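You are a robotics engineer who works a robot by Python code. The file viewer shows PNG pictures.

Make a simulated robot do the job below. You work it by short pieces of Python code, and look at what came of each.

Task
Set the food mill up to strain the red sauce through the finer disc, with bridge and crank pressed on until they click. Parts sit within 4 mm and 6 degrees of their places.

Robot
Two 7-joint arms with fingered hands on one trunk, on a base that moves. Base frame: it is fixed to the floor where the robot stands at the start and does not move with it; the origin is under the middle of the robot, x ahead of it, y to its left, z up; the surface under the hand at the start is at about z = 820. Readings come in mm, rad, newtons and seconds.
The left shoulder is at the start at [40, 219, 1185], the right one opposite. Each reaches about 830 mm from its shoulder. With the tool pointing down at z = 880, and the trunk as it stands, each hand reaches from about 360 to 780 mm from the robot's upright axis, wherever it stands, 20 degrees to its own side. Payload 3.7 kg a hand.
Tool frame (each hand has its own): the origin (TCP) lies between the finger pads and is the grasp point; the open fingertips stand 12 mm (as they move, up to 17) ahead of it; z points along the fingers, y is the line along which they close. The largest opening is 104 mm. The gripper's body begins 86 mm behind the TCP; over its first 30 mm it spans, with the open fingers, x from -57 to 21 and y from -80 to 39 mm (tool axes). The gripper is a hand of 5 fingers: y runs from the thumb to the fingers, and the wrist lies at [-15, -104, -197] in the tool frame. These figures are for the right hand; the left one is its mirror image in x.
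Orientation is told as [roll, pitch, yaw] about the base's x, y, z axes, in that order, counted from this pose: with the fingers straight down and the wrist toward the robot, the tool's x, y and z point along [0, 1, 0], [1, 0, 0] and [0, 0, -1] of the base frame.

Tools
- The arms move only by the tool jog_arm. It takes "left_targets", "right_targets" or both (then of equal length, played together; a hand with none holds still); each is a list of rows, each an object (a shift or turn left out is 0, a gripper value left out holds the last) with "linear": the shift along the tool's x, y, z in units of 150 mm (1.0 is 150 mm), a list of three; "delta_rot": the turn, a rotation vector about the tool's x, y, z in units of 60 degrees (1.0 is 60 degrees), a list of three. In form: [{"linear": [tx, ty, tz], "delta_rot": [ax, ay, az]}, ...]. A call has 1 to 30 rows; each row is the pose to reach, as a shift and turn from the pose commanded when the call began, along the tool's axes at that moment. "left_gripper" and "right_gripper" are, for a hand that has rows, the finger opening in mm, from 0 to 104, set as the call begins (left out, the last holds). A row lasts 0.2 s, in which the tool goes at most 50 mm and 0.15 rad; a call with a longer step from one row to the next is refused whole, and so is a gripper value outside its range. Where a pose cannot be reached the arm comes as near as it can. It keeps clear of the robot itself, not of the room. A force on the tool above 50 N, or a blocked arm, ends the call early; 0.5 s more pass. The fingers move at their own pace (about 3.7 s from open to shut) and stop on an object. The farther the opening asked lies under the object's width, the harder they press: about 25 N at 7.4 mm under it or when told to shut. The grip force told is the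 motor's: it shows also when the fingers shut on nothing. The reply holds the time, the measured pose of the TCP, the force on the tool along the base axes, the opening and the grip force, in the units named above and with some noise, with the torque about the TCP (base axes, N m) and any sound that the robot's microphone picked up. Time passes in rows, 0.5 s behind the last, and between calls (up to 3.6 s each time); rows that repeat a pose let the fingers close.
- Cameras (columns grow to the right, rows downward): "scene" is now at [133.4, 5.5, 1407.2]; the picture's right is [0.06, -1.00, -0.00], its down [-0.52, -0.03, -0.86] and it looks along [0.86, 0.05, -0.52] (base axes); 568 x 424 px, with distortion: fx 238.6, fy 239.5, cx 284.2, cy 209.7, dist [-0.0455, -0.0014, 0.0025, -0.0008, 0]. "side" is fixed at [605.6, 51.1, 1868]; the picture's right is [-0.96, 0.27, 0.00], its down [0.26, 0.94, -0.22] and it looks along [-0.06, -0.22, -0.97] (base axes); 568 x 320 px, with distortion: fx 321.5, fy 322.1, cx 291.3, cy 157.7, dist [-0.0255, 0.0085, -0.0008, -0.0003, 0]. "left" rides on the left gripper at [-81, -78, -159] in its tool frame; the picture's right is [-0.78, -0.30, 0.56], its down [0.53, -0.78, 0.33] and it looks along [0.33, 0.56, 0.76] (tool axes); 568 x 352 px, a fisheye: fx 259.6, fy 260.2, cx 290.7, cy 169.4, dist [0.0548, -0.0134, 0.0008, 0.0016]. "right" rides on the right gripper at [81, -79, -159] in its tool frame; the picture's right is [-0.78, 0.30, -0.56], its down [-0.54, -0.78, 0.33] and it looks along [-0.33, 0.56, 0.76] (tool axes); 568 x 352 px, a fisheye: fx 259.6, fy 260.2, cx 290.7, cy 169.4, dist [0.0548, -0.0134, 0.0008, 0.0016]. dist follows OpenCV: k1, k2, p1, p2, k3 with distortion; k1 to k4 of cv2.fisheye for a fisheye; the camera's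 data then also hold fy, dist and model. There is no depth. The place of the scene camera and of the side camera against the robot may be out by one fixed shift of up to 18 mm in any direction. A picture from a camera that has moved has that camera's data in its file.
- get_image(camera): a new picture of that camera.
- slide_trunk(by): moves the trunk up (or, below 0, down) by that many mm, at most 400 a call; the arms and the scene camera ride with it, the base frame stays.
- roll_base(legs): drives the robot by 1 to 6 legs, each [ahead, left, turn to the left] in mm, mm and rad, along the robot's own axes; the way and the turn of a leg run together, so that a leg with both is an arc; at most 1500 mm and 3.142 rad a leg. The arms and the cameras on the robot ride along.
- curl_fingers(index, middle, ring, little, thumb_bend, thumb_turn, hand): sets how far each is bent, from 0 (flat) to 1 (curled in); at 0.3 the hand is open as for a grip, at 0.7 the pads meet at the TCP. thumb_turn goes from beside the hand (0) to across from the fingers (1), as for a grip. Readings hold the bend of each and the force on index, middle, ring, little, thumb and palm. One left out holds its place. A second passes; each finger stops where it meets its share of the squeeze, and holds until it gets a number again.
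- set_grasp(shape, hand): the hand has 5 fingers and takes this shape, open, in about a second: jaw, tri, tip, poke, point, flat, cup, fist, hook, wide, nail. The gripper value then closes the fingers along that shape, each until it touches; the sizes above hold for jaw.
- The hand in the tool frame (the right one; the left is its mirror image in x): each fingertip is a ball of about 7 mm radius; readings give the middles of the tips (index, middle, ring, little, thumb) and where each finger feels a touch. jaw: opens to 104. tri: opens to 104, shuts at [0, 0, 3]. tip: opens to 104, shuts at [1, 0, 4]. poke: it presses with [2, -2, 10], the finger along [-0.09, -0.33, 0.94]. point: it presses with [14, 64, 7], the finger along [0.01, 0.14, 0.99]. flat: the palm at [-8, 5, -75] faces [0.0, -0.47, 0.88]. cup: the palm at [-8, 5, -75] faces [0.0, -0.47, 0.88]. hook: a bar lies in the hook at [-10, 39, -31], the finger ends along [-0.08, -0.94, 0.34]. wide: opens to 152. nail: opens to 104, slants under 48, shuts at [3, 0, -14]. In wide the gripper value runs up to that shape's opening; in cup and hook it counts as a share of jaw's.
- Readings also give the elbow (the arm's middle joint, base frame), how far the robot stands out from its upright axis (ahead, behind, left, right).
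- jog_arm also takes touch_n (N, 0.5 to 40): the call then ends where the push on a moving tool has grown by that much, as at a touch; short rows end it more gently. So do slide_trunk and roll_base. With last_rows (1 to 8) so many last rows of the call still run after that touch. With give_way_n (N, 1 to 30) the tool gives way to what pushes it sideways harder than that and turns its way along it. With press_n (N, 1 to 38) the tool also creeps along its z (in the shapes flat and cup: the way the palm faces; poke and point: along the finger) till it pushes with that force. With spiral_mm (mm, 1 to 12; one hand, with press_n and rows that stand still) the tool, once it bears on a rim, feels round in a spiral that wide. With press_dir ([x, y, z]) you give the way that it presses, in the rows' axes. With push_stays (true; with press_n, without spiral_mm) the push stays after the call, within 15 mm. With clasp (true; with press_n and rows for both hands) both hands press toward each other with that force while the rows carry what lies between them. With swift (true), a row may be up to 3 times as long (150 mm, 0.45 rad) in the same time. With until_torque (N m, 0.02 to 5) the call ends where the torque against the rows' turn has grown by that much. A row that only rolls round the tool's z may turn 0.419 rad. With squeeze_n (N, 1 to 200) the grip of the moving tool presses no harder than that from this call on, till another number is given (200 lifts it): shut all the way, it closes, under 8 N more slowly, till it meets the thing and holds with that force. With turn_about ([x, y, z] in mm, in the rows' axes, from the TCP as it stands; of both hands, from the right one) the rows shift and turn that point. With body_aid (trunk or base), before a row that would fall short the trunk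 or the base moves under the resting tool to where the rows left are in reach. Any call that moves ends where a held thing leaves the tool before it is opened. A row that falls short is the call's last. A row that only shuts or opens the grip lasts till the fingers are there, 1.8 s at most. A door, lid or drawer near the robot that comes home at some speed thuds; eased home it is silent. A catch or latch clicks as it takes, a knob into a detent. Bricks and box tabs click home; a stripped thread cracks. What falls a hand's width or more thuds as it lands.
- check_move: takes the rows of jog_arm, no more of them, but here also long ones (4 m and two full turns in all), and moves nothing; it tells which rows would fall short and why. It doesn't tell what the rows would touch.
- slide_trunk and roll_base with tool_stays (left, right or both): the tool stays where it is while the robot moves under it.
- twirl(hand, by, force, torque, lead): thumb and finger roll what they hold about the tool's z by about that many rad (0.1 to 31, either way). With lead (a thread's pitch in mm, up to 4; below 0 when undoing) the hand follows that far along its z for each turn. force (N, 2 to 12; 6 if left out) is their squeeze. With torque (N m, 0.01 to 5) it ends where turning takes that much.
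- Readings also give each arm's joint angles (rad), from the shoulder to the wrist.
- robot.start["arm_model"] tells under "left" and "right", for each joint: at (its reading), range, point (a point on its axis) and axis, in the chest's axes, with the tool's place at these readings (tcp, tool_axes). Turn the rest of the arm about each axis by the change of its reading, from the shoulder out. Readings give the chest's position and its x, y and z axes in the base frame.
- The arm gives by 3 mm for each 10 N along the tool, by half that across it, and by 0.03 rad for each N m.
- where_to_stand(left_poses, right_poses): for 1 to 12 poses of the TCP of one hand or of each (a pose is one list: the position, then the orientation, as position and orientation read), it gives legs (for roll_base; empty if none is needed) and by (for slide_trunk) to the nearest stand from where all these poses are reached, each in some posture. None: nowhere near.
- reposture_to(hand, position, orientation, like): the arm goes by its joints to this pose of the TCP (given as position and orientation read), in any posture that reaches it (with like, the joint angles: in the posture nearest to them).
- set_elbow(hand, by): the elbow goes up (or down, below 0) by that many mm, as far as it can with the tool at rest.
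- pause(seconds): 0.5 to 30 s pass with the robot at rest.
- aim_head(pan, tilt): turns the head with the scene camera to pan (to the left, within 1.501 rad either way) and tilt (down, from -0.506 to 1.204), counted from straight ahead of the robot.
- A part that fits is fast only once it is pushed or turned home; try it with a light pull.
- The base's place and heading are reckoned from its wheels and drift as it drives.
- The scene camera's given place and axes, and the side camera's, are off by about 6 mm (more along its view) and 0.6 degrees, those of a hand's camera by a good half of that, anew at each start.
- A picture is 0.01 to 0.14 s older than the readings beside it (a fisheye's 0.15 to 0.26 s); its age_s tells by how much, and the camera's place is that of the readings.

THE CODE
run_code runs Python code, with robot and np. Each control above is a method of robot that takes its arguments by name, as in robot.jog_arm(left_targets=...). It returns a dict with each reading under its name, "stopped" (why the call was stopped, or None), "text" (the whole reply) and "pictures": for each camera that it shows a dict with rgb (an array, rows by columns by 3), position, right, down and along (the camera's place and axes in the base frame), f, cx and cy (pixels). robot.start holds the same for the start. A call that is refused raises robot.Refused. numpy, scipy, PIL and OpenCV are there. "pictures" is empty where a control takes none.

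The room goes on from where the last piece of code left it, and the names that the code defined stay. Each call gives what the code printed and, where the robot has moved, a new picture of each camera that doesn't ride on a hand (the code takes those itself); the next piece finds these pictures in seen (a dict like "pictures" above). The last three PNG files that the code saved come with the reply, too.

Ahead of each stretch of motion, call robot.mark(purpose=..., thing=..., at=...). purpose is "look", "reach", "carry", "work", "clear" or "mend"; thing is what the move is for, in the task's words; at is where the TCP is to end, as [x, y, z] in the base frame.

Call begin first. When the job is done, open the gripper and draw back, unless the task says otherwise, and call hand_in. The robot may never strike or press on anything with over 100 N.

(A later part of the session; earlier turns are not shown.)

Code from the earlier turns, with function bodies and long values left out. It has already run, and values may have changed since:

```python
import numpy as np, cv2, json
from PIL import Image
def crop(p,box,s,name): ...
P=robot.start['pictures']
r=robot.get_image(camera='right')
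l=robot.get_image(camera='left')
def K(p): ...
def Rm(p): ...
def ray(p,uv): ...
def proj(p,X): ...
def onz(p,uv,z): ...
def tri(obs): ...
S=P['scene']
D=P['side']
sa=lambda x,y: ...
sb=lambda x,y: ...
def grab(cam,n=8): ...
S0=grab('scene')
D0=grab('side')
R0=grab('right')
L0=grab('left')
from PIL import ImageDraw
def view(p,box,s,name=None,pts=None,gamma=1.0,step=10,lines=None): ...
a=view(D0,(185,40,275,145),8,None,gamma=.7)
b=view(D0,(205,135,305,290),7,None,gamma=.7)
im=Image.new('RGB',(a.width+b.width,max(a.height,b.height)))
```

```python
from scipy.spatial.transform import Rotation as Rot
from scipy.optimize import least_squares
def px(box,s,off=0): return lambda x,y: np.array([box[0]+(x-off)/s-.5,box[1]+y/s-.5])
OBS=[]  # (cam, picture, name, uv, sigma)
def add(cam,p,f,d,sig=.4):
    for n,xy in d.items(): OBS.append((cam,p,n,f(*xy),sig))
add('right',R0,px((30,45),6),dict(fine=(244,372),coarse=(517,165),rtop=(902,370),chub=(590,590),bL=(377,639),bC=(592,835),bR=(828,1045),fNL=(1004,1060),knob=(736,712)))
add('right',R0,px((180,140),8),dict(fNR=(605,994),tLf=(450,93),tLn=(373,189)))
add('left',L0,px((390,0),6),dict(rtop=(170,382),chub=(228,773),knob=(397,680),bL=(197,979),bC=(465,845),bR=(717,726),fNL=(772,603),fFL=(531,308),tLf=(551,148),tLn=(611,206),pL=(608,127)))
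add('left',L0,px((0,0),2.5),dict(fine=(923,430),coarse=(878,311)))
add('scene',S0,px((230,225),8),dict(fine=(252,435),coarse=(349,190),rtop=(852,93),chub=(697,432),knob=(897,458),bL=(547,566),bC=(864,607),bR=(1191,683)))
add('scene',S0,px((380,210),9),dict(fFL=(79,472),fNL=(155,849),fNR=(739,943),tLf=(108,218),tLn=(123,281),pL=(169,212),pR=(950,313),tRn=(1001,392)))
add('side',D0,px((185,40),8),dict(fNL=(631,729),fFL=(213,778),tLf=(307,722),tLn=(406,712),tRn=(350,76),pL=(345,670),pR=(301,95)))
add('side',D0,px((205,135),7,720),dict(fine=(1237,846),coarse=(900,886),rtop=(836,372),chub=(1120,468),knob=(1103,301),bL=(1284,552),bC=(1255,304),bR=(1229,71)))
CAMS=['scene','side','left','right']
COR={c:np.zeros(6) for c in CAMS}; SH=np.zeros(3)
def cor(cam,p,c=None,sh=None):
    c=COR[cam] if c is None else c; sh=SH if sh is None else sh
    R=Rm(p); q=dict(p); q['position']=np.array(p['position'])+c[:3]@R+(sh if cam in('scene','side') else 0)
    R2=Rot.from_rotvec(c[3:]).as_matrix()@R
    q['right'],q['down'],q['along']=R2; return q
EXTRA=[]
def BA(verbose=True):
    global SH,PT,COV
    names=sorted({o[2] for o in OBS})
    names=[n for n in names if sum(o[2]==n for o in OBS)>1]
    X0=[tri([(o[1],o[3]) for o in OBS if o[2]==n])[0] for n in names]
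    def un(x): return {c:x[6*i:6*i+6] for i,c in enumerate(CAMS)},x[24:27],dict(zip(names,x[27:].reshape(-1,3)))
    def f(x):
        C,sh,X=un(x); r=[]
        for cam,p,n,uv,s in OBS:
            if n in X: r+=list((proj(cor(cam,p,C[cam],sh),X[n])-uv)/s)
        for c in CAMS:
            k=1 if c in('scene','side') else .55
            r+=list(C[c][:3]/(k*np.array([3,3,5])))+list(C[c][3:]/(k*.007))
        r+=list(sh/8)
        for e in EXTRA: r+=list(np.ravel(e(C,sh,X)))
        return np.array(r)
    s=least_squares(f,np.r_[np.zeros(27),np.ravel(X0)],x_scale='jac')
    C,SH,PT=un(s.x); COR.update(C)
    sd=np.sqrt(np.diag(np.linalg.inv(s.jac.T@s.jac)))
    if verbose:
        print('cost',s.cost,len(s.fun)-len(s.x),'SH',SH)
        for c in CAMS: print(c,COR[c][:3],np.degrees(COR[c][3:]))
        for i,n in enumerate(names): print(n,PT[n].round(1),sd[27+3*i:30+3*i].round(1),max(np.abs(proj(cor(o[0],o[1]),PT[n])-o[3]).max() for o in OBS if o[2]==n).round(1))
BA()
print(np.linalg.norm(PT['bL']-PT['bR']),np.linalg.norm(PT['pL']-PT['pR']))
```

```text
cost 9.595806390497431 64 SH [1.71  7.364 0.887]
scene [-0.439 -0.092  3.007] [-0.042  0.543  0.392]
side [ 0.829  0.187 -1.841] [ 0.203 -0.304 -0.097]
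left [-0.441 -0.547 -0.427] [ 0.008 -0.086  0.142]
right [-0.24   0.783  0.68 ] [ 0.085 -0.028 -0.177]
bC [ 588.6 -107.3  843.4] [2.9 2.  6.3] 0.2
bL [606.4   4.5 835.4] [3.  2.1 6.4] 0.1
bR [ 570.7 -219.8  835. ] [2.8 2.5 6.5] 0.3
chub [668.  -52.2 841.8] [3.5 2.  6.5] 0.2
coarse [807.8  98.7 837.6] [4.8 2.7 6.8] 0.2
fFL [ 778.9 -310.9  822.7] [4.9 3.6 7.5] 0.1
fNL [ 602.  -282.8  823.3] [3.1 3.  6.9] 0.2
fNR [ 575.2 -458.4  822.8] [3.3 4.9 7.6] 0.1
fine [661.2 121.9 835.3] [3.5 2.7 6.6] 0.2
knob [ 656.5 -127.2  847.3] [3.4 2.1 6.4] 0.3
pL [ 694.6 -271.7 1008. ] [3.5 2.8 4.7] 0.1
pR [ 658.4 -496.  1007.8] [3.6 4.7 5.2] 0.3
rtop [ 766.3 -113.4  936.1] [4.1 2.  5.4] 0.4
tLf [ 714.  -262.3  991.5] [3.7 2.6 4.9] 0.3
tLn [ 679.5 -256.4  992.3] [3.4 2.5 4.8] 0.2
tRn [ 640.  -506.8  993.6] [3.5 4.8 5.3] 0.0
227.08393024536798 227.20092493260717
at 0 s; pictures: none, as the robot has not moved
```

```python
def circ(c,r,n=72):
    t=np.linspace(0,2*np.pi,n+1); return np.c_[c[0]+r*np.cos(t),c[1]+r*np.sin(t),np.full(n+1,c[2])]
def fitcirc(obs,x0,fixz=None):
    def f(x):
        z=x[2] if fixz is None else fixz
        r=[]
        for p,uvs in obs:
            X=onz(p,np.array(uvs),z); d=X[:,:2]-x[:2]; Q=np.c_[x[:2]+d/np.linalg.norm(d,axis=1)[:,None]*x[3],np.full(len(X),z)]
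            t=np.c_[-d[:,1],d[:,0],0*d[:,0]]/np.linalg.norm(d,axis=1)[:,None]
            a=proj(p,Q);b=proj(p,Q+t*.1)-a;b/=np.linalg.norm(b,axis=1)[:,None]; e=np.array(uvs)-a
            r+=list(e[:,0]*b[:,1]-e[:,1]*b[:,0])
        if fixz is not None: r.append(x[2]-fixz)
        return r
    s=least_squares(f,x0); return s.x.round(1),np.sqrt(np.mean(s.fun**2)).round(2)
Rc,Lc,Sc,Dc=cor('right',R0),cor('left',L0),cor('scene',S0),cor('side',D0)
m=lambda f,L:[f(*a) for a in L]
fr=px((180,140),8);fs=px((380,210),9);fd=px((185,40),8);fl=px((390,0),6)
print('rim',fitcirc([(Rc,m(fr,[(720,107),(440,400),(820,871),(1112,520),(560,745),(545,170)])),(Sc,m(fs,[(205,220),(400,121),(700,528),(905,420),(400,441)])),(Dc,m(fd,[(61,400),(596,390),(330,146),(280,638)])),(Lc,m(fl,[(585,40),(900,243),(700,180)]))],[676,-384,995,90]))
print('hole',fitcirc([(Rc,m(fr,[(640,349),(836,560),(680,739),(486,500)])),(Sc,m(fs,[(400,373),(520,397),(600,450)])),(Dc,m(fd,[(228,470),(506,465),(370,340),(360,603)])),(Lc,m(fl,[(800,109),(900,138),(955,195)]))],[676,-384,920,60]))
print('neck',fitcirc([(Rc,m(fr,[(650,302),(886,570),(690,771),(464,500)])),(Sc,m(fs,[(380,324),(520,350),(640,430)])),(Dc,m(fd,[(192,460),(528,460),(360,299),(350,618)])),(Lc,m(fl,[(800,65),(920,100)]))],[676,-384,920,60]))
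print('outer bottom',fitcirc([(Sc,m(fs,[(570,655),(400,607),(300,545),(660,635),(250,490)])),(Lc,m(fl,[(880,343),(750,312),(680,250),(970,315)]))],[676,-384,920,60]))
fr2=px((30,45),6);fs2=px((230,225),8);fd2=px((205,135),7,720)
print('disc',fitcirc([(Rc,m(fr2,[(270,254),(95,410),(225,539),(403,385)])),(Sc,m(fs2,[(87,480),(270,342),(418,460),(240,602)])),(Dc,m(fd2,[(1095,846),(1384,846),(1240,694),(1240,997)]))],[661,122,820,60]))
print('hubtop',fitcirc([(Rc,m(fr2,[(216,375),(271,370),(246,347)])),(Sc,m(fs2,[(222,437),(281,435),(254,410),(250,461)])),(Dc,m(fd2,[(1214,846),(1261,846),(1237,822),(1237,870)]))],[661,122,835,10]))
print('chub',fitcirc([(Rc,m(fr2,[(557,592),(624,590),(592,559),(590,622)])),(Sc,m(fs2,[(663,432),(732,434),(696,407),(697,459)])),(Dc,m(fd2,[(1094,468),(1147,468),(1120,496)])),(Lc,m(fl,[(197,773),(260,773),(228,742),(228,804)]))],[668,-52,841,10]))
for n,o in dict(bcorner1=[(Rc,fr2(378,596)),(Lc,fl(153,966)),(Sc,fs2(517,535)),(Dc,fd2(1258,586))],bcorner2=[(Rc,fr2(331,640)),(Lc,fl(181,1020)),(Sc,fs2(505,590)),(Dc,fd2(1317,581))],rhub=[(Rc,fr2(856,485)),(Lc,fl(207,521)),(Sc,fs2(830,253)),(Dc,fd2(875,398))],bl1=[(Rc,fr2(992,519)),(Lc,fl(279,412)),(Sc,fs2(948,215)),(Dc,fd2(808,289))],bl2=[(Rc,fr2(897,636)),(Lc,fl(348,548)),(Sc,fs2(942,360)),(Dc,fd2(934,287))],dowel=[(Rc,fr2(447,787)),(Lc,fl(355,972)),(Sc,fs2(693,662)),(Dc,fd2(1316,426))],trayFL=[(Rc,fr2(540,5)),(Sc,fs2(243,88)),(Dc,fd2(745,1082))]).items(): print(n,*tri(o))
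```

```text
rim (array([ 676.7, -384.9,  994. ,   98.4]), np.float64(0.22))
hole (array([ 677.2, -385.9,  916.7,   55.5]), np.float64(0.35))
neck (array([ 677. , -385.8,  929.2,   66.2]), np.float64(0.23))
outer bottom (array([ 677.5, -385.8,  914.5,   70.8]), np.float64(0.19))
disc (array([661. , 122.2, 821. ,  65.4]), np.float64(0.19))
hubtop (array([661. , 122. , 835.7,  11.2]), np.float64(0.29))
chub (array([667.8, -52.4, 841.9,  13. ]), np.float64(0.19))
bcorner1 [621.5  15.7 833. ] [array([ 0.1, -0.2]), array([-0.1,  0.1]), array([0.1, 0.1]), array([ 0.1, -0. ])]
bcorner2 [596.   19.4 834.4] [array([-0.2,  0. ]), array([-0.4,  0.5]), array([ 0.1, -0.1]), array([-0.3, -0.4])]
rhub [ 766.5 -113.   848.7] [array([ 0. , -0.2]), array([-0.1, -0.1]), array([-0.1,  0.2]), array([ 0. , -0.3])]
bl1 [ 783.1 -166.9  858.9] [array([-0.1, -0.5]), array([-0.1,  0.4]), array([0.5, 0.1]), array([0. , 0.1])]
bl2 [ 732.2 -160.   822.9] [array([-0.2, -0.3]), array([ 0.1, -0.1]), array([0.1, 0.2]), array([-0.1,  0. ])]
dowel [577.5 -48.1 824.5] [array([-0.3,  0.2]), array([0.1, 0.2]), array([ 0. , -0.1]), array([-0.3, -0. ])]
trayFL [894.3 161.2 827. ] [array([ 0.3, -0.1]), array([0.1, 0. ]), array([0.3, 0.3])]
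at 0 s; pictures: none, as the robot has not moved
```

```python
print('dark table corner',tri([(Sc,(178,319)),(Dc,(321,291)),(Lc,(797/2.5,643/2.5))]))
print('bench corner',tri([(Sc,(202,298)),(Dc,(315,305)),(Lc,(812/2.5,581/2.5)),(Rc,(22/2.5,242/2.5))]))
print(onz(Dc,np.array([(315,305),(300,190),(283,50)]),815))
print('base',onz(Dc,np.array([(346,190),(375,140),(375,233)]),250))
def Rori(rpy): return Rot.from_euler('xyz',rpy).as_matrix()@np.array([[0,1,0],[1,0,0],[0,0,-1.]]).T
yaw=np.arctan2(-(PT['bL']-PT['bR'])[0],(PT['bL']-PT['bR'])[1]);print(yaw,np.arctan2(-(PT['pL']-PT['pR'])[0],(PT['pL']-PT['pR'])[1]))
poses=[[661,122,833,0,0,.3],[677,-385,930,0,0,-.16],[677,-385,1080,0,0,-.16],[766,-113,920,0,0,0],[588,-107,834,0,0,-.16],[668,-52,836,0,0,0],[658,-496,1020,0,0,-.16]]
print(robot.where_to_stand(right_poses=poses)['text'])
AM=robot.start['arm_model']
def fk(q,hand='right'):
    M=AM[hand]; T=np.eye(4); pts=[]
    for i in range(7):
        p=np.array(M['point'][i]); pts.append(T[:3,:3]@p+T[:3,3])
        R=Rot.from_rotvec(np.array(M['axis'][i])*(q[i]-M['at'][i])).as_matrix(); A=np.eye(4);A[:3,:3]=R;A[:3,3]=p-R@p;T=T@A
    return T[:3,:3]@M['tcp']+T[:3,3],T[:3,:3]@np.array(M['tool_axes']).T,pts
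def ik(pose,chest,q0,hand='right'):
    lo,hi=np.array(AM[hand]['range']).T
    def f(q):
        p,R,_=fk(q,hand); return np.r_[p+chest-pose[:3],300*Rot.from_matrix(R@Rori(pose[3:]).T).as_rotvec(),1.0*(q-q0)]
    s=least_squares(f,np.clip(q0,lo+.01,hi-.01),bounds=(lo,hi)); return s.x,np.abs(s.fun[:6]).max(),fk(s.x,hand)[2][3]+chest
for ch in ([113,0,1185],[113,0,1100]):
    print(ch)
    for p in poses: print(p,*ik(np.array(p,float),np.array(ch),np.array(AM['right']['at'])))
```

```text
dark table corner (array([540.9, 310.9, 809.8]), [array([11.2, -5.3]), array([11.5, 13.5]), array([ 8.3, -4.3])])
bench corner (array([592.9, 294.8, 811.1]), [array([-0.9,  0.7]), array([-0.1, -0.7]), array([ 0. , -0.8]), array([-0.1, -0.5])])
[[ 593.228  296.042  815.   ]
 [ 538.732  -56.283  815.   ]
 [ 455.387 -563.83   815.   ]]
base [[ 278.276  -54.265  250.   ]
 [  50.121 -262.324  250.   ]
 [ 205.923  187.372  250.   ]]
-0.15792155138416916 -0.1602043829897331
legs: [[150.0, 0.0, 0.0]]
by: -100.0
[113, 0, 1185]
[661, 122, 833, 0, 0, 0.3] [ 1.527 -0.118 -2.086  1.157  1.02  -0.818  1.382] 0.0076868090924177915 [ 462.711 -163.922 1162.788]
[677, -385, 930, 0, 0, -0.16] [ 1.909  1.047 -2.247  1.591  1.191 -0.721  0.946] 0.007340811323584486 [ 317.008 -485.321 1231.692]
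[677, -385, 1080, 0, 0, -0.16] [ 2.228  1.039 -2.206  1.564  1.489 -1.002  0.701] 0.0026982221650994355 [ 295.874 -483.702 1283.532]
[766, -113, 920, 0, 0, 0] [ 1.733  0.328 -2.125  1.217  1.276 -0.783  1.147] 0.005861466070111222 [ 453.804 -304.697 1225.55 ]
[588, -107, 834, 0, 0, -0.16] [ 1.529  0.522 -2.058  1.919  0.658 -1.234  1.895] 0.011228369827117125 [ 433.575 -361.575 1165.345]
[668, -52, 836, 0, 0, 0] [ 1.543  0.328 -2.043  1.542  0.814 -0.986  1.615] 0.01010340720081497 [ 456.152 -303.968 1168.986]
[658, -496, 1020, 0, 0, -0.16] [ 2.147  1.221 -2.255  1.423  1.553 -0.856  0.38 ] 0.0020686406299057995 [ 260.657 -511.136 1242.831]
[113, 0, 1100]
[661, 122, 833, 0, 0, 0.3] [ 1.729 -0.084 -2.05   1.273  1.2   -0.876  1.329] 0.006104700150903896 [ 462.504 -174.278 1141.744]
[677, -385, 930, 0, 0, -0.16] [ 2.111  1.058 -2.242  1.606  1.37  -0.876  0.799] 0.004372259696135813 [ 301.796 -487.244 1177.654]
[677, -385, 1080, 0, 0, -0.16] [ 2.34   0.973 -2.144  1.44   1.622 -1.163  0.58 ] 0.0007380013021247578 [ 296.054 -471.183 1227.206]
[766, -113, 920, 0, 0, 0] [ 1.897  0.343 -2.109  1.243  1.449 -0.875  1.029] 0.003162325850536529 [ 442.041 -308.965 1189.216]
[588, -107, 834, 0, 0, -0.16] [ 1.766  0.549 -2.045  2.025  0.882 -1.265  1.843] 0.010088028551080826 [ 426.593 -369.051 1146.839]
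[668, -52, 836, 0, 0, 0] [ 1.755  0.355 -2.044  1.643  1.013 -1.03   1.553] 0.008629272231162981 [ 450.471 -312.259 1148.029]
[658, -496, 1020, 0, 0, -0.16] [ 2.279  1.178 -2.186  1.352  1.624 -1.057  0.304] 0.0017456945507774435 [ 261.481 -505.293 1181.134]
at 0 s; pictures: scene, side
```

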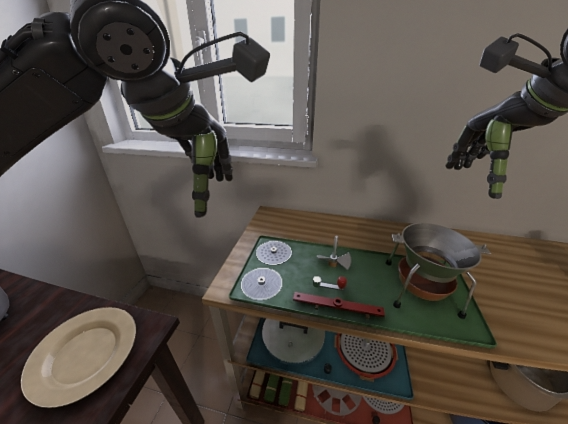

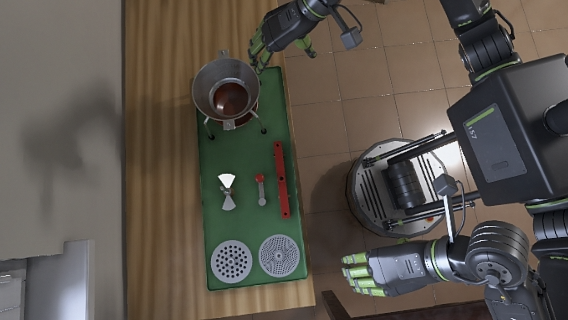

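```python
X,e=tri([(Sc,(178,319)),(Lc,(797/2.5,643/2.5))]);print(X,e)
print(onz(Sc,np.array([(178,319),(122,423),(0,270)]),X[2]), onz(Lc,np.array([(848/2.5,878/2.5)]),X[2]), onz(Lc,np.array([(948/2.5,700/2.5)]),0),onz(Dc,np.array([(325,291)]),0))
```

```text
[553.1 360.3 761. ] [array([0.5, 0.1]), array([-0.5,  0.3])]
[[ 553.202  362.026  761.   ]
 [ 294.01   376.745  761.   ]
 [ 682.802 1171.83   761.   ]] [[298.1   397.091 761.   ]] [[485.175 426.502   0.   ]] [[509.426 425.174   0.   ]]
at 0 s; pictures: none, as the robot has not moved
```

```python
ST=dict(robot.start); LOG=[]
def rep(r,full=False):
    global ST
    ST.update({k:v for k,v in r.items() if k!='pictures'}); LOG.append(r)
    if full: print(r['text']); return r
    skip=('left_','trunk travel','stands out','chest axes','head pan','robot x','right_elbow','right_shape')
    print(' | '.join(l.replace('right_','') for l in r['text'].split('\n') if not l.startswith(skip)))
    return r
robot.mark(purpose='reach',thing='finer disc',at=[661,122,834])
rep(robot.roll_base(legs=[[150,0,0]]),True)
S1=grab('scene');R1=grab('right');L1=grab('left');D1=grab('side')
pts=np.array(list(PT.values()))
view(S1,(200,230,568,424),4,'a.png',proj(cor('scene',S1),pts),.7,20)
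view(R1,(0,60,300,352),4.5,'b.png',proj(cor('right',R1),pts),1,20)
view(L1,(330,0,568,270),4.5,'c.png',proj(cor('left',L1),pts),.7,20)
```

```text
time: 2.1
left_position: [612.2, 141.6, 1246.0]
left_orientation: [0.0, 0.005, -0.003]
left_ft_force: [-0.4, 0.4, 0.1]
left_torque: [0.01, 0.0, -0.04]
left_finger_gap: 103.7
left_finger_force: 0.0
left_shape: jaw
left_bend: [0.3, 0.3, 0.3, 0.3, 0.3, 0.97]
left_finger forces: [0.0, 0.0, 0.0, 0.0, 0.0, 0.0]
left_fingertips: [[-5.8, 57.8, 4.8], [10.6, 58.8, 4.3], [27.7, 59.1, 0.5], [43.0, 57.5, -19.3], [0.3, -59.0, 2.2]]
left_joint angles: [2.033, 0.677, -1.265, 1.794, 1.473, -1.785, 1.086]
left_elbow: [422.1, 402.4, 1308.3]
right_position: [672.6, -279.0, 1259.2]
right_orientation: [0.003, 0.005, -0.004]
right_ft_force: [0.3, 1.0, -0.4]
right_torque: [-0.03, -0.04, 0.0]
right_finger_gap: 103.7
right_finger_force: 0.0
right_shape: jaw
right_bend: [0.3, 0.3, 0.3, 0.3, 0.3, 0.97]
right_finger forces: [0.0, 0.0, 0.1, 0.1, 0.1, 0.1]
right_fingertips: [[6.2, 57.1, 3.3], [-10.5, 59.0, 4.2], [-27.6, 59.8, 0.4], [-43.5, 57.5, -18.7], [0.3, -59.4, 2.3]]
right_joint angles: [2.501, 0.836, -2.023, 1.524, 1.777, -1.346, 0.623]
right_elbow: [331.9, -442.0, 1359.6]
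trunk travel left (down, up): [-422.0, 50.0]
robot x, y, heading: [151.5, -2.5, -0.006]
stands out: [598.0, 328.0, 474.0, 519.0]
chest position: [155.5, -0.4, 1185.1]
chest axes: [[1.0, -0.003, -0.0031], [0.003, 1.0, 0.0005], [0.0031, -0.0005, 1.0]]
head pan, tilt: [0.056, 0.539]
at 2 s; pictures: scene, side, a.png, b.png, c.png
```

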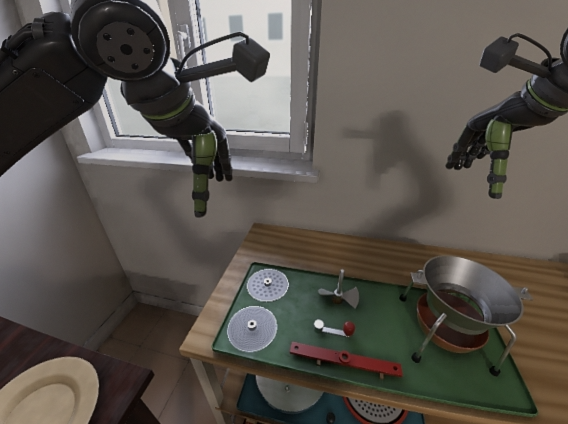

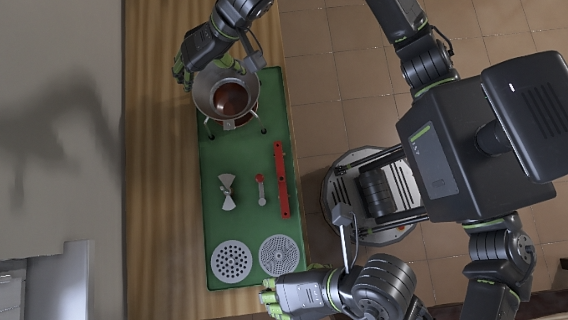

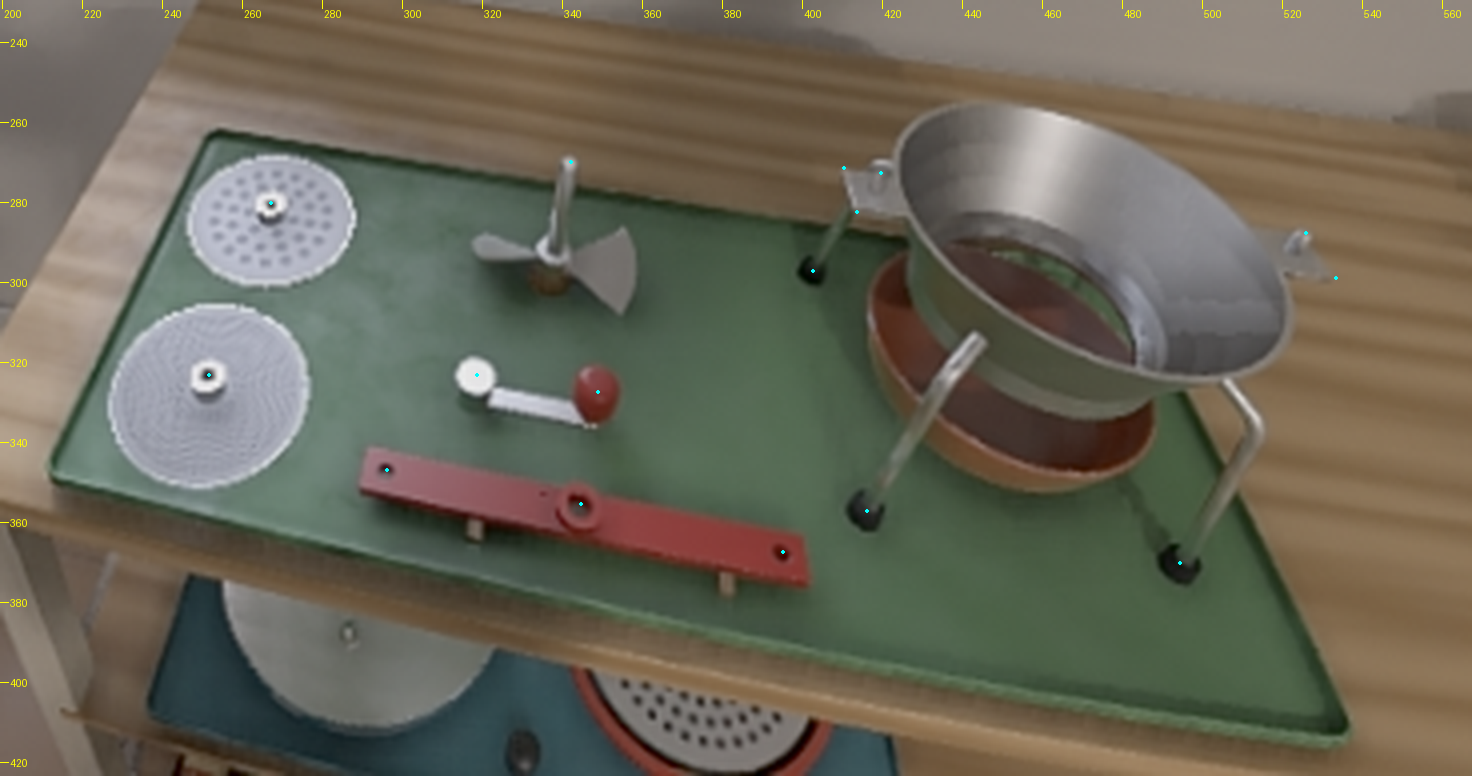

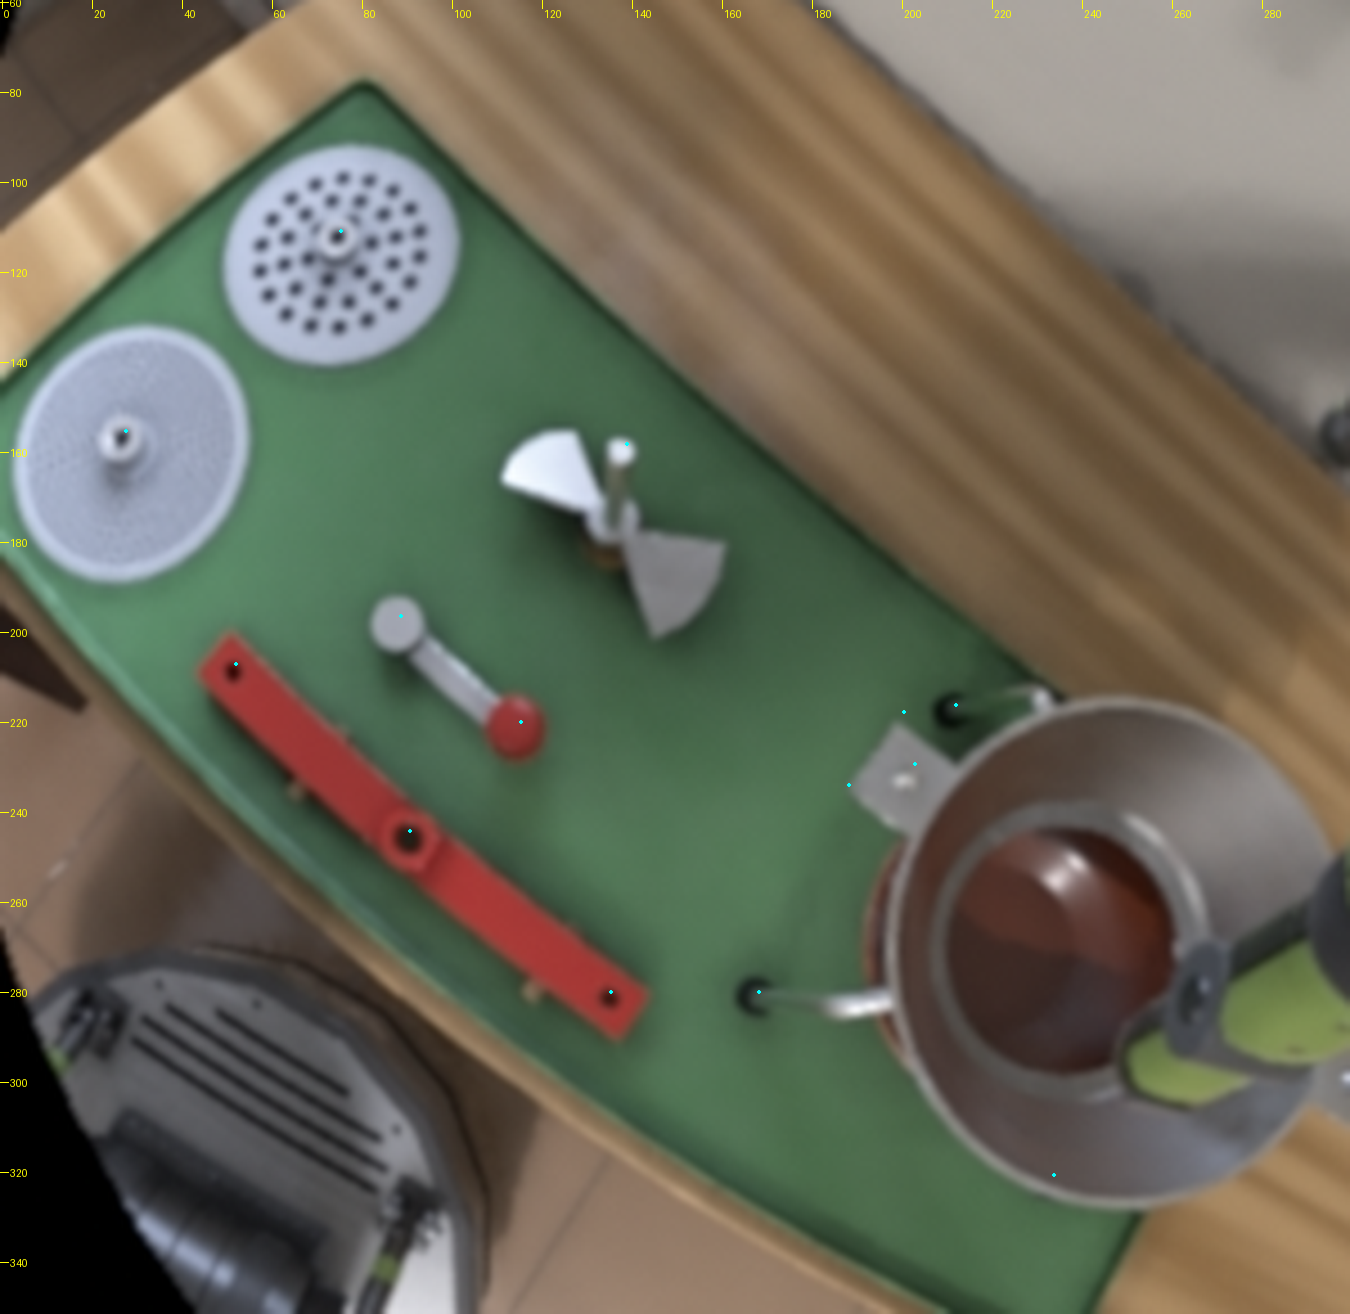

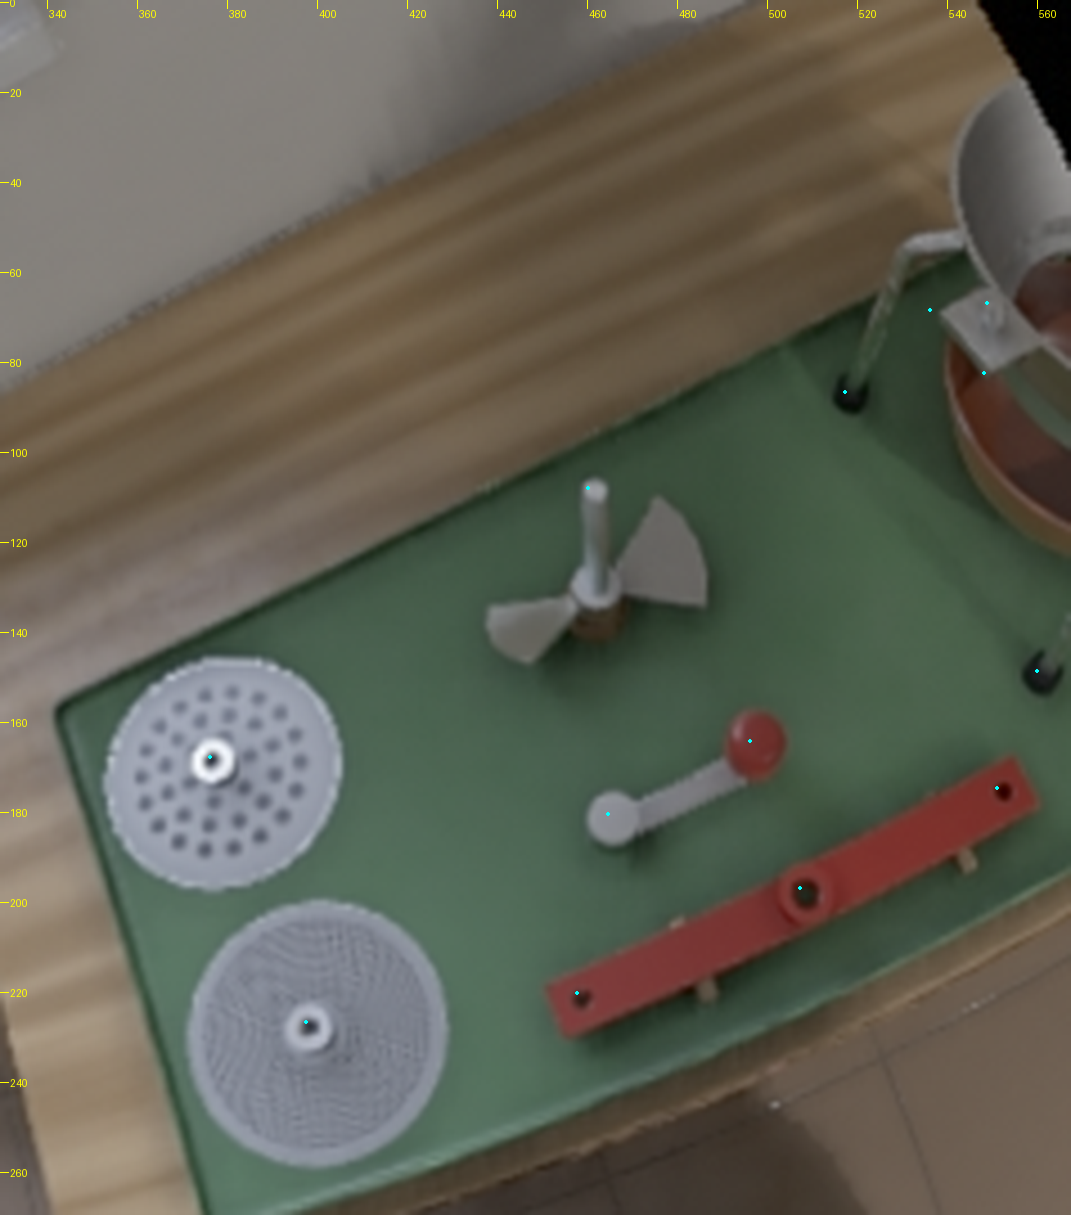

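```python
from scipy.interpolate import make_interp_spline, BSpline
def cur(hand='right'): return np.array(ST[hand+'_position'],float),Rori(ST[hand+'_orientation'])
def rows_for(poses,hand='right',base=None):
    p0,R0_=cur(hand) if base is None else base
    return [dict(linear=list(map(float,R0_.T@(np.array(q[:3])-p0)/150)),delta_rot=list(map(float,Rot.from_matrix(R0_.T@Rori(q[3:])).as_rotvec()/(np.pi/3)))) for q in poses]
def plan(ctrl,hand='right',v=40,n=None):
    c=np.array([np.r_[ST[hand+'_position'],ST[hand+'_orientation']]]+[np.array(q,float) for q in ctrl])
    k=min(2,len(c)-1); t=np.r_[[0]*k,np.linspace(0,1,len(c)-k+1),[1]*k]
    Q=BSpline(t,c,k)(np.linspace(0,1,600))
    d=np.maximum(np.linalg.norm(np.diff(Q[:,:3],axis=0),axis=1)/v,np.linalg.norm(np.diff(Q[:,3:],axis=0),axis=1)/.12)+1e-9
    s=np.r_[0,np.cumsum(d)]
    if n is None: n=int(np.ceil(s[-1]))+3
    w=np.minimum(1,np.minimum(np.arange(n)+.6,n-np.arange(n)-.6)/2.8); u=np.cumsum(w)/w.sum()*s[-1]
    return np.array([np.interp(u,s,Q[:,i]) for i in range(6)]).T
def go(ctrl,grip=None,v=40,n=None,hold=0,**kw):
    Q=plan(ctrl,v=v,n=n); rows=rows_for(list(Q)+[Q[-1]]*hold)
    if grip is not None: kw['right_gripper']=grip
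    return rep(robot.jog_arm(right_targets=rows,**kw))
Qr=plan([[661,-60,1050,0,0,.1],[659,121,980,0,0,.2],[659,121,885,0,0,.2]])
Ql=plan([[500,380,1230,0,0,.3]],'left',n=10); Ql=np.r_[Ql,[Ql[-1]]*(len(Qr)-10)]
print(Qr)
print(robot.check_move(right_targets=rows_for(list(Qr)+[[659,121,830,0,0,.2]]),left_targets=rows_for(list(Ql)+[Ql[-1]],'left'))['text'])
```

```text
[[ 672.295 -273.234 1253.701    0.003    0.005   -0.001]
 [ 671.487 -257.811 1239.084    0.003    0.005    0.006]
 [ 670.188 -232.598 1215.491    0.002    0.004    0.018]
 [ 668.811 -205.21  1190.337    0.002    0.003    0.031]
 [ 667.463 -177.539 1165.494    0.002    0.003    0.045]
 [ 666.148 -149.533 1141.026    0.001    0.002    0.058]
 [ 664.874 -121.125 1117.025    0.001    0.002    0.072]
 [ 663.654  -92.218 1093.624    0.001    0.001    0.086]
 [ 662.504  -62.675 1071.031    0.       0.001    0.101]
 [ 661.455  -32.274 1049.601    0.       0.       0.117]
 [ 660.565   -0.644 1030.036    0.       0.       0.133]
 [ 659.973   32.914 1014.049    0.       0.       0.151]
 [ 659.61    65.799  996.792    0.       0.       0.17 ]
 [ 659.307   93.227  971.841    0.       0.       0.185]
 [ 659.103  111.707  939.723    0.       0.       0.195]
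 [ 659.017  119.448  908.853    0.       0.       0.199]
 [ 659.001  120.928  890.315    0.       0.       0.2  ]
 [ 659.     121.     885.       0.       0.       0.2  ]]
every row is in reach
left fingertips at the last pose, as now bent (base frame): [[557.0, 392.0, 1228.0], [553.0, 409.0, 1227.0], [549.0, 425.0, 1231.0], [542.0, 439.0, 1250.0], [444.0, 363.0, 1229.0]]
right fingertips at the last pose, as now bent (base frame): [[714.0, 139.0, 828.0], [719.0, 122.0, 827.0], [722.0, 106.0, 831.0], [723.0, 91.0, 850.0], [601.0, 110.0, 829.0]]
at 2 s; pictures: scene, side
```

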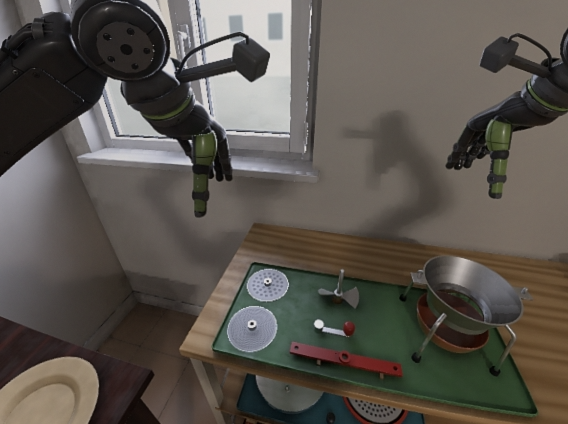

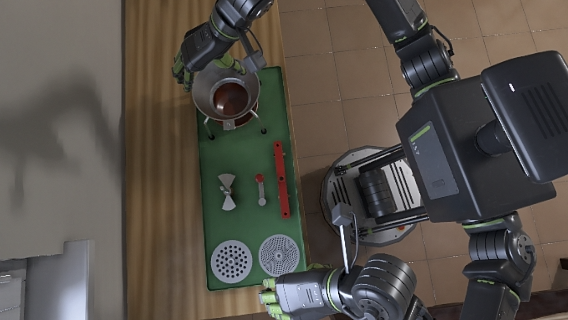

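```python
robot.mark(purpose='reach',thing='finer disc',at=[659,121,885])
rep(robot.set_grasp(shape='tri',hand='right'))
Qr=plan([[661,-60,1050,0,0,.1],[659,121,980,0,0,.2],[659,121,885,0,0,.2]])
Ql=plan([[500,380,1230,0,0,.3]],'left',n=10); Ql=np.r_[Ql,[Ql[-1]]*(len(Qr)-10)]
r=rep(robot.jog_arm(right_targets=rows_for(Qr),left_targets=rows_for(Ql,'left'),right_gripper=44),True)
S2=grab('scene');R2=grab('right');D2=grab('side');L2=grab('left')
def tips():
    p,R=cur(); return p+np.array(ST['right_fingertips'])@R.T
T2=tips()
view(R2,(0,0,568,352),2.6,'a.png',proj(cor('right',R2),np.r_[pts,T2]),1,20)
view(S2,(200,240,330,370),8,'b.png',proj(cor('scene',S2),np.r_[pts,T2]),.7,20)
view(L2,(330,0,568,270),4.5,'c.png',proj(cor('left',L2),np.r_[pts,T2]),.7,20)
```

```text
time: 3.0 | position: [671.9, -278.8, 1261.2] | orientation: [0.003, 0.003, -0.004] | ft_force: [0.0, -0.2, -0.6] | torque: [0.02, -0.01, -0.01] | finger_gap: 101.9 | finger_force: 0.1 | bend: [0.31, 0.3, 0.93, 0.93, 0.3, 0.97] | finger forces: [0.0, 0.0, 0.0, 0.1, 0.0, 0.0] | fingertips: [[8.2, 58.1, 2.3], [-9.1, 58.6, 3.8], [-24.8, -7.5, -49.9], [-37.0, -8.9, -56.8], [0.1, -59.6, 2.5]] | joint angles: [2.501, 0.836, -2.023, 1.524, 1.777, -1.346, 0.623] | chest position: [153.0, -1.0, 1183.9]
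time: 7.9
left_position: [500.6, 379.1, 1229.4]
left_orientation: [-0.002, -0.005, 0.298]
left_ft_force: [-0.6, -0.8, -0.5]
left_torque: [-0.02, 0.01, -0.03]
left_finger_gap: 103.7
left_finger_force: 0.3
left_shape: jaw
left_bend: [0.3, 0.3, 0.3, 0.3, 0.3, 0.97]
left_finger forces: [0.0, 0.0, 0.1, 0.0, 0.0, 0.1]
left_fingertips: [[-5.8, 57.8, 4.8], [10.6, 58.8, 4.3], [27.7, 59.1, 0.5], [43.0, 57.5, -19.3], [0.3, -59.0, 2.2]]
left_joint angles: [2.145, 1.391, -1.232, 2.079, 1.557, -1.937, 0.901]
left_elbow: [253.8, 528.2, 1233.2]
right_position: [658.7, 120.8, 883.2]
right_orientation: [-0.002, -0.001, 0.199]
right_ft_force: [-1.0, -0.1, -0.5]
right_torque: [-0.02, -0.03, -0.03]
right_finger_gap: 43.1
right_finger_force: 0.1
right_shape: tri
right_bend: [0.53, 0.53, 0.95, 0.96, 0.53, 1.0]
right_finger forces: [0.1, 0.1, 0.0, 0.1, 0.0, 0.0]
right_fingertips: [[9.1, 29.7, 4.0], [-9.7, 28.7, 4.0], [-25.4, -6.6, -54.3], [-36.0, -7.7, -61.1], [-0.3, -29.8, 3.4]]
right_joint angles: [1.566, -0.037, -1.908, 1.436, 0.918, -1.121, 1.539]
right_elbow: [506.7, -189.4, 1175.5]
left joints allow a turn about the tool's z of: [1.92, -0.175]
right joints allow a turn about the tool's z of: [1.047, -1.92]
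trunk travel left (down, up): [-422.0, 50.0]
robot x, y, heading: [151.4, -2.5, -0.006]
stands out: [573.0, 328.0, 599.0, 274.0]
chest position: [153.4, 3.7, 1184.1]
chest axes: [[1.0, -0.0031, -0.0018], [0.0031, 1.0, -0.0023], [0.0018, 0.0023, 1.0]]
head pan, tilt: [0.056, 0.539]
at 8 s; pictures: scene, side, a.png, b.png, c.png
```

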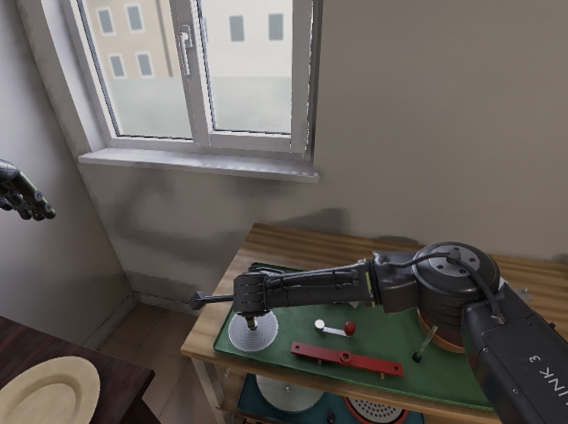

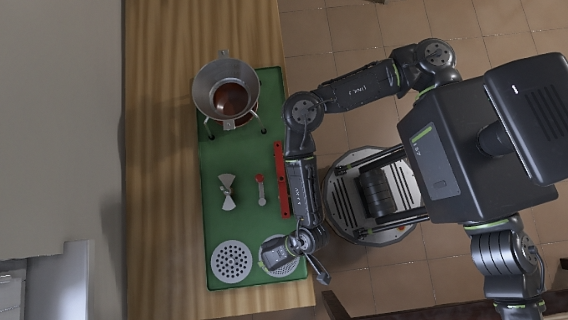

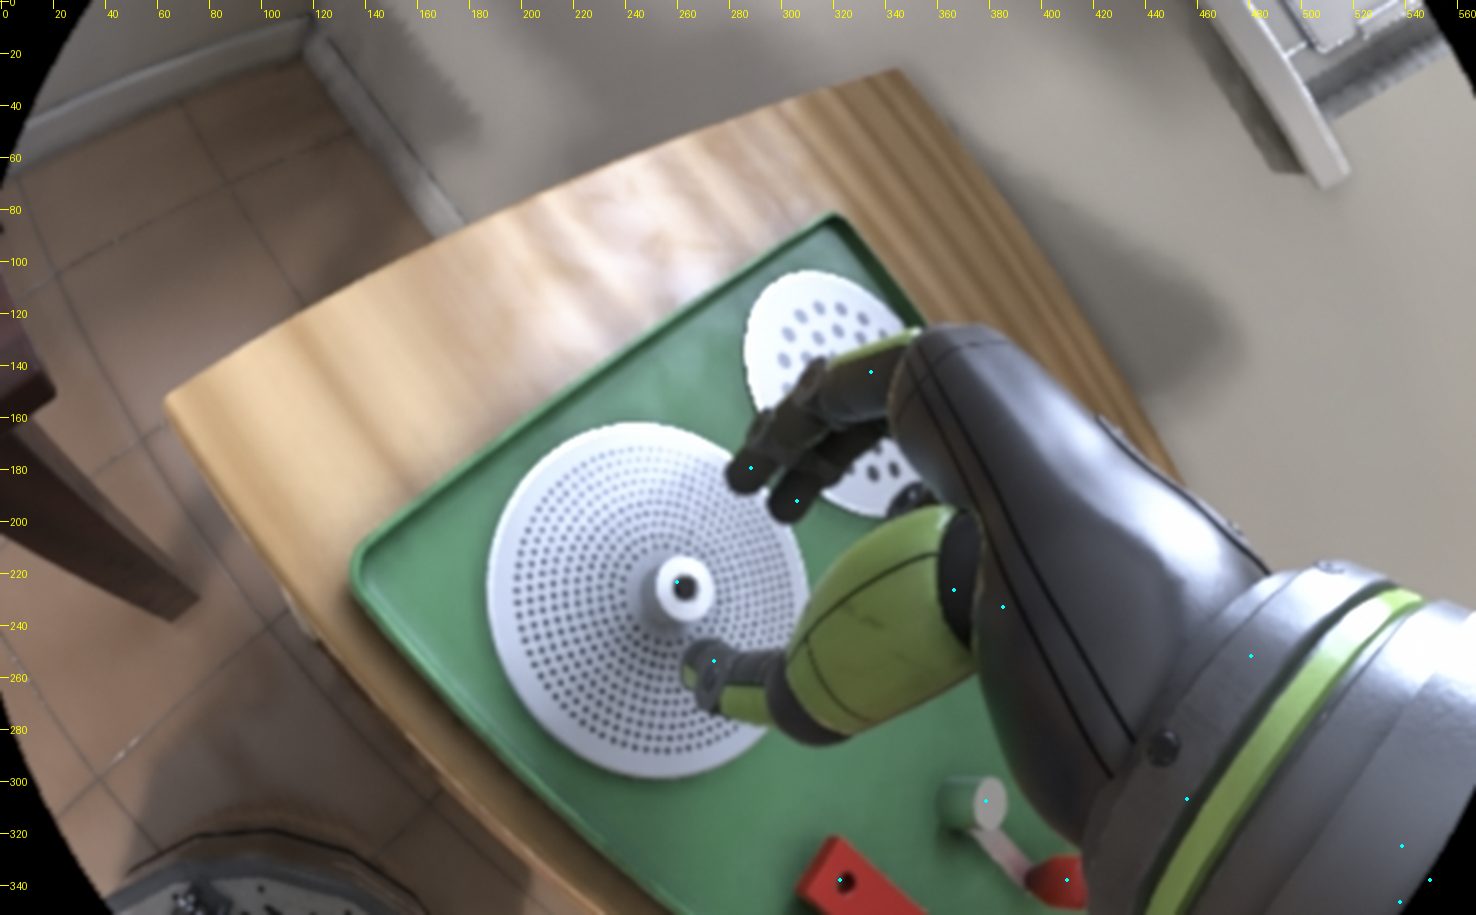

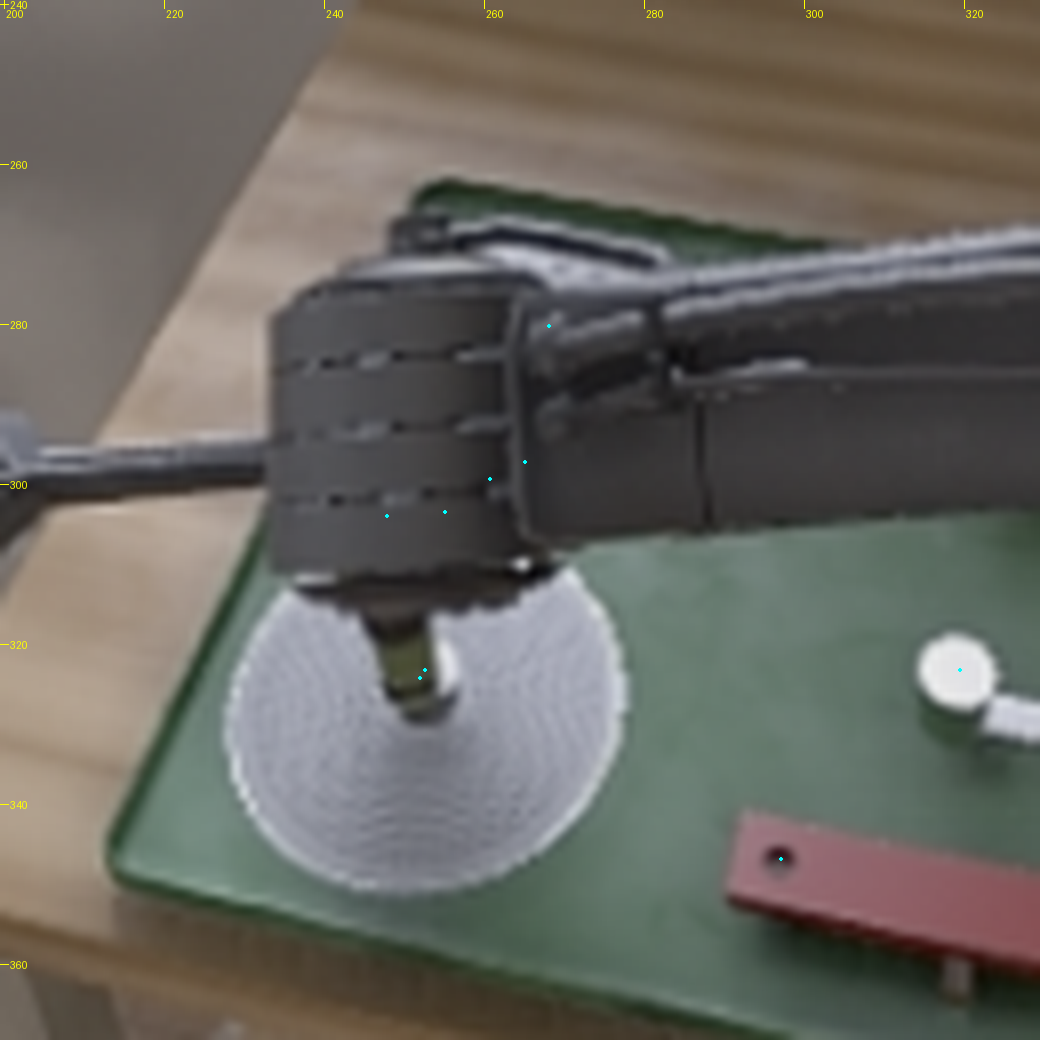

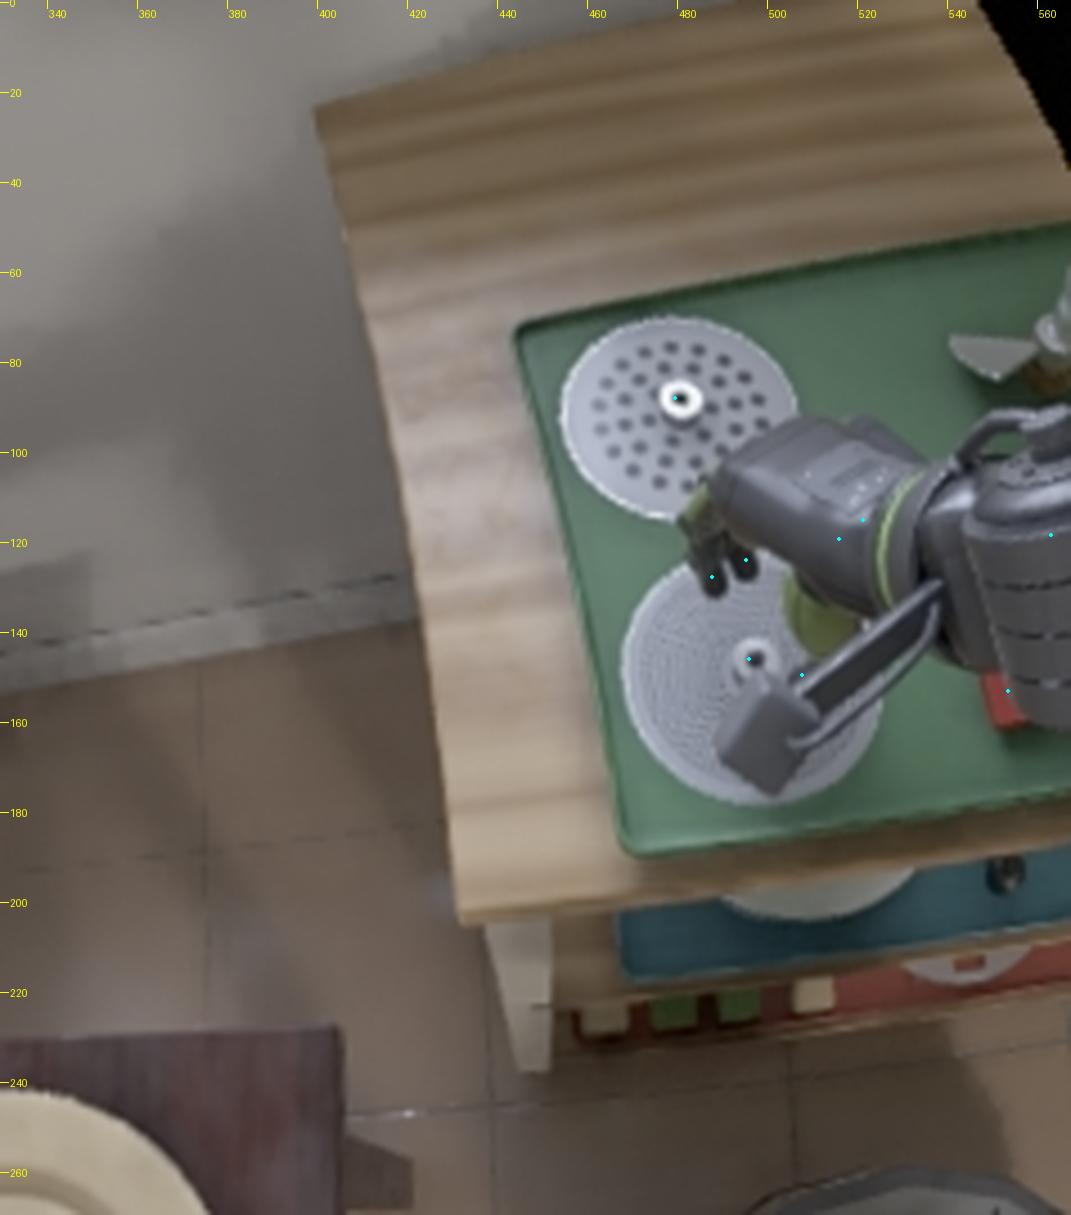

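```python
def ball(p,c,r=7,n=40):
    d=np.array(c)-p['position'];d/=np.linalg.norm(d);a=np.cross(d,[0,0,1.]);a/=np.linalg.norm(a);b=np.cross(d,a);t=np.linspace(0,2*np.pi,n)
    return proj(p,c+r*(np.outer(np.cos(t),a)+np.outer(np.sin(t),b)))
view(R2,(225,155,335,285),9,'a.png',None,.6,10,[ball(R2,T2[i]) for i in (0,1,4)])
s=robot.start;T0=np.array(s['right_position'])+np.array(s['right_fingertips'])@Rori(s['right_orientation']).T
view(R0,(235,130,355,315),6.5,'b.png',None,.6,10,[ball(R0,T0[i]) for i in (0,1,2,4)])
view(R2,(295,285,425,352),9,'c.png',None,1,10)
for p,st in ((R0,robot.start),(R2,ST)):
    R=Rori(st['right_orientation']);print(R.T@(p['position']-st['right_position']),(Rm(p)@R).ravel())
```

```text
[  81.419  -79.841 -159.218] [-0.776  0.294 -0.558 -0.535 -0.776  0.334 -0.335  0.557  0.76 ]
[  81.452  -78.02  -158.241] [-0.777  0.296 -0.556 -0.534 -0.777  0.333 -0.333  0.556  0.762]
at 8 s; pictures: a.png, b.png, c.png
```

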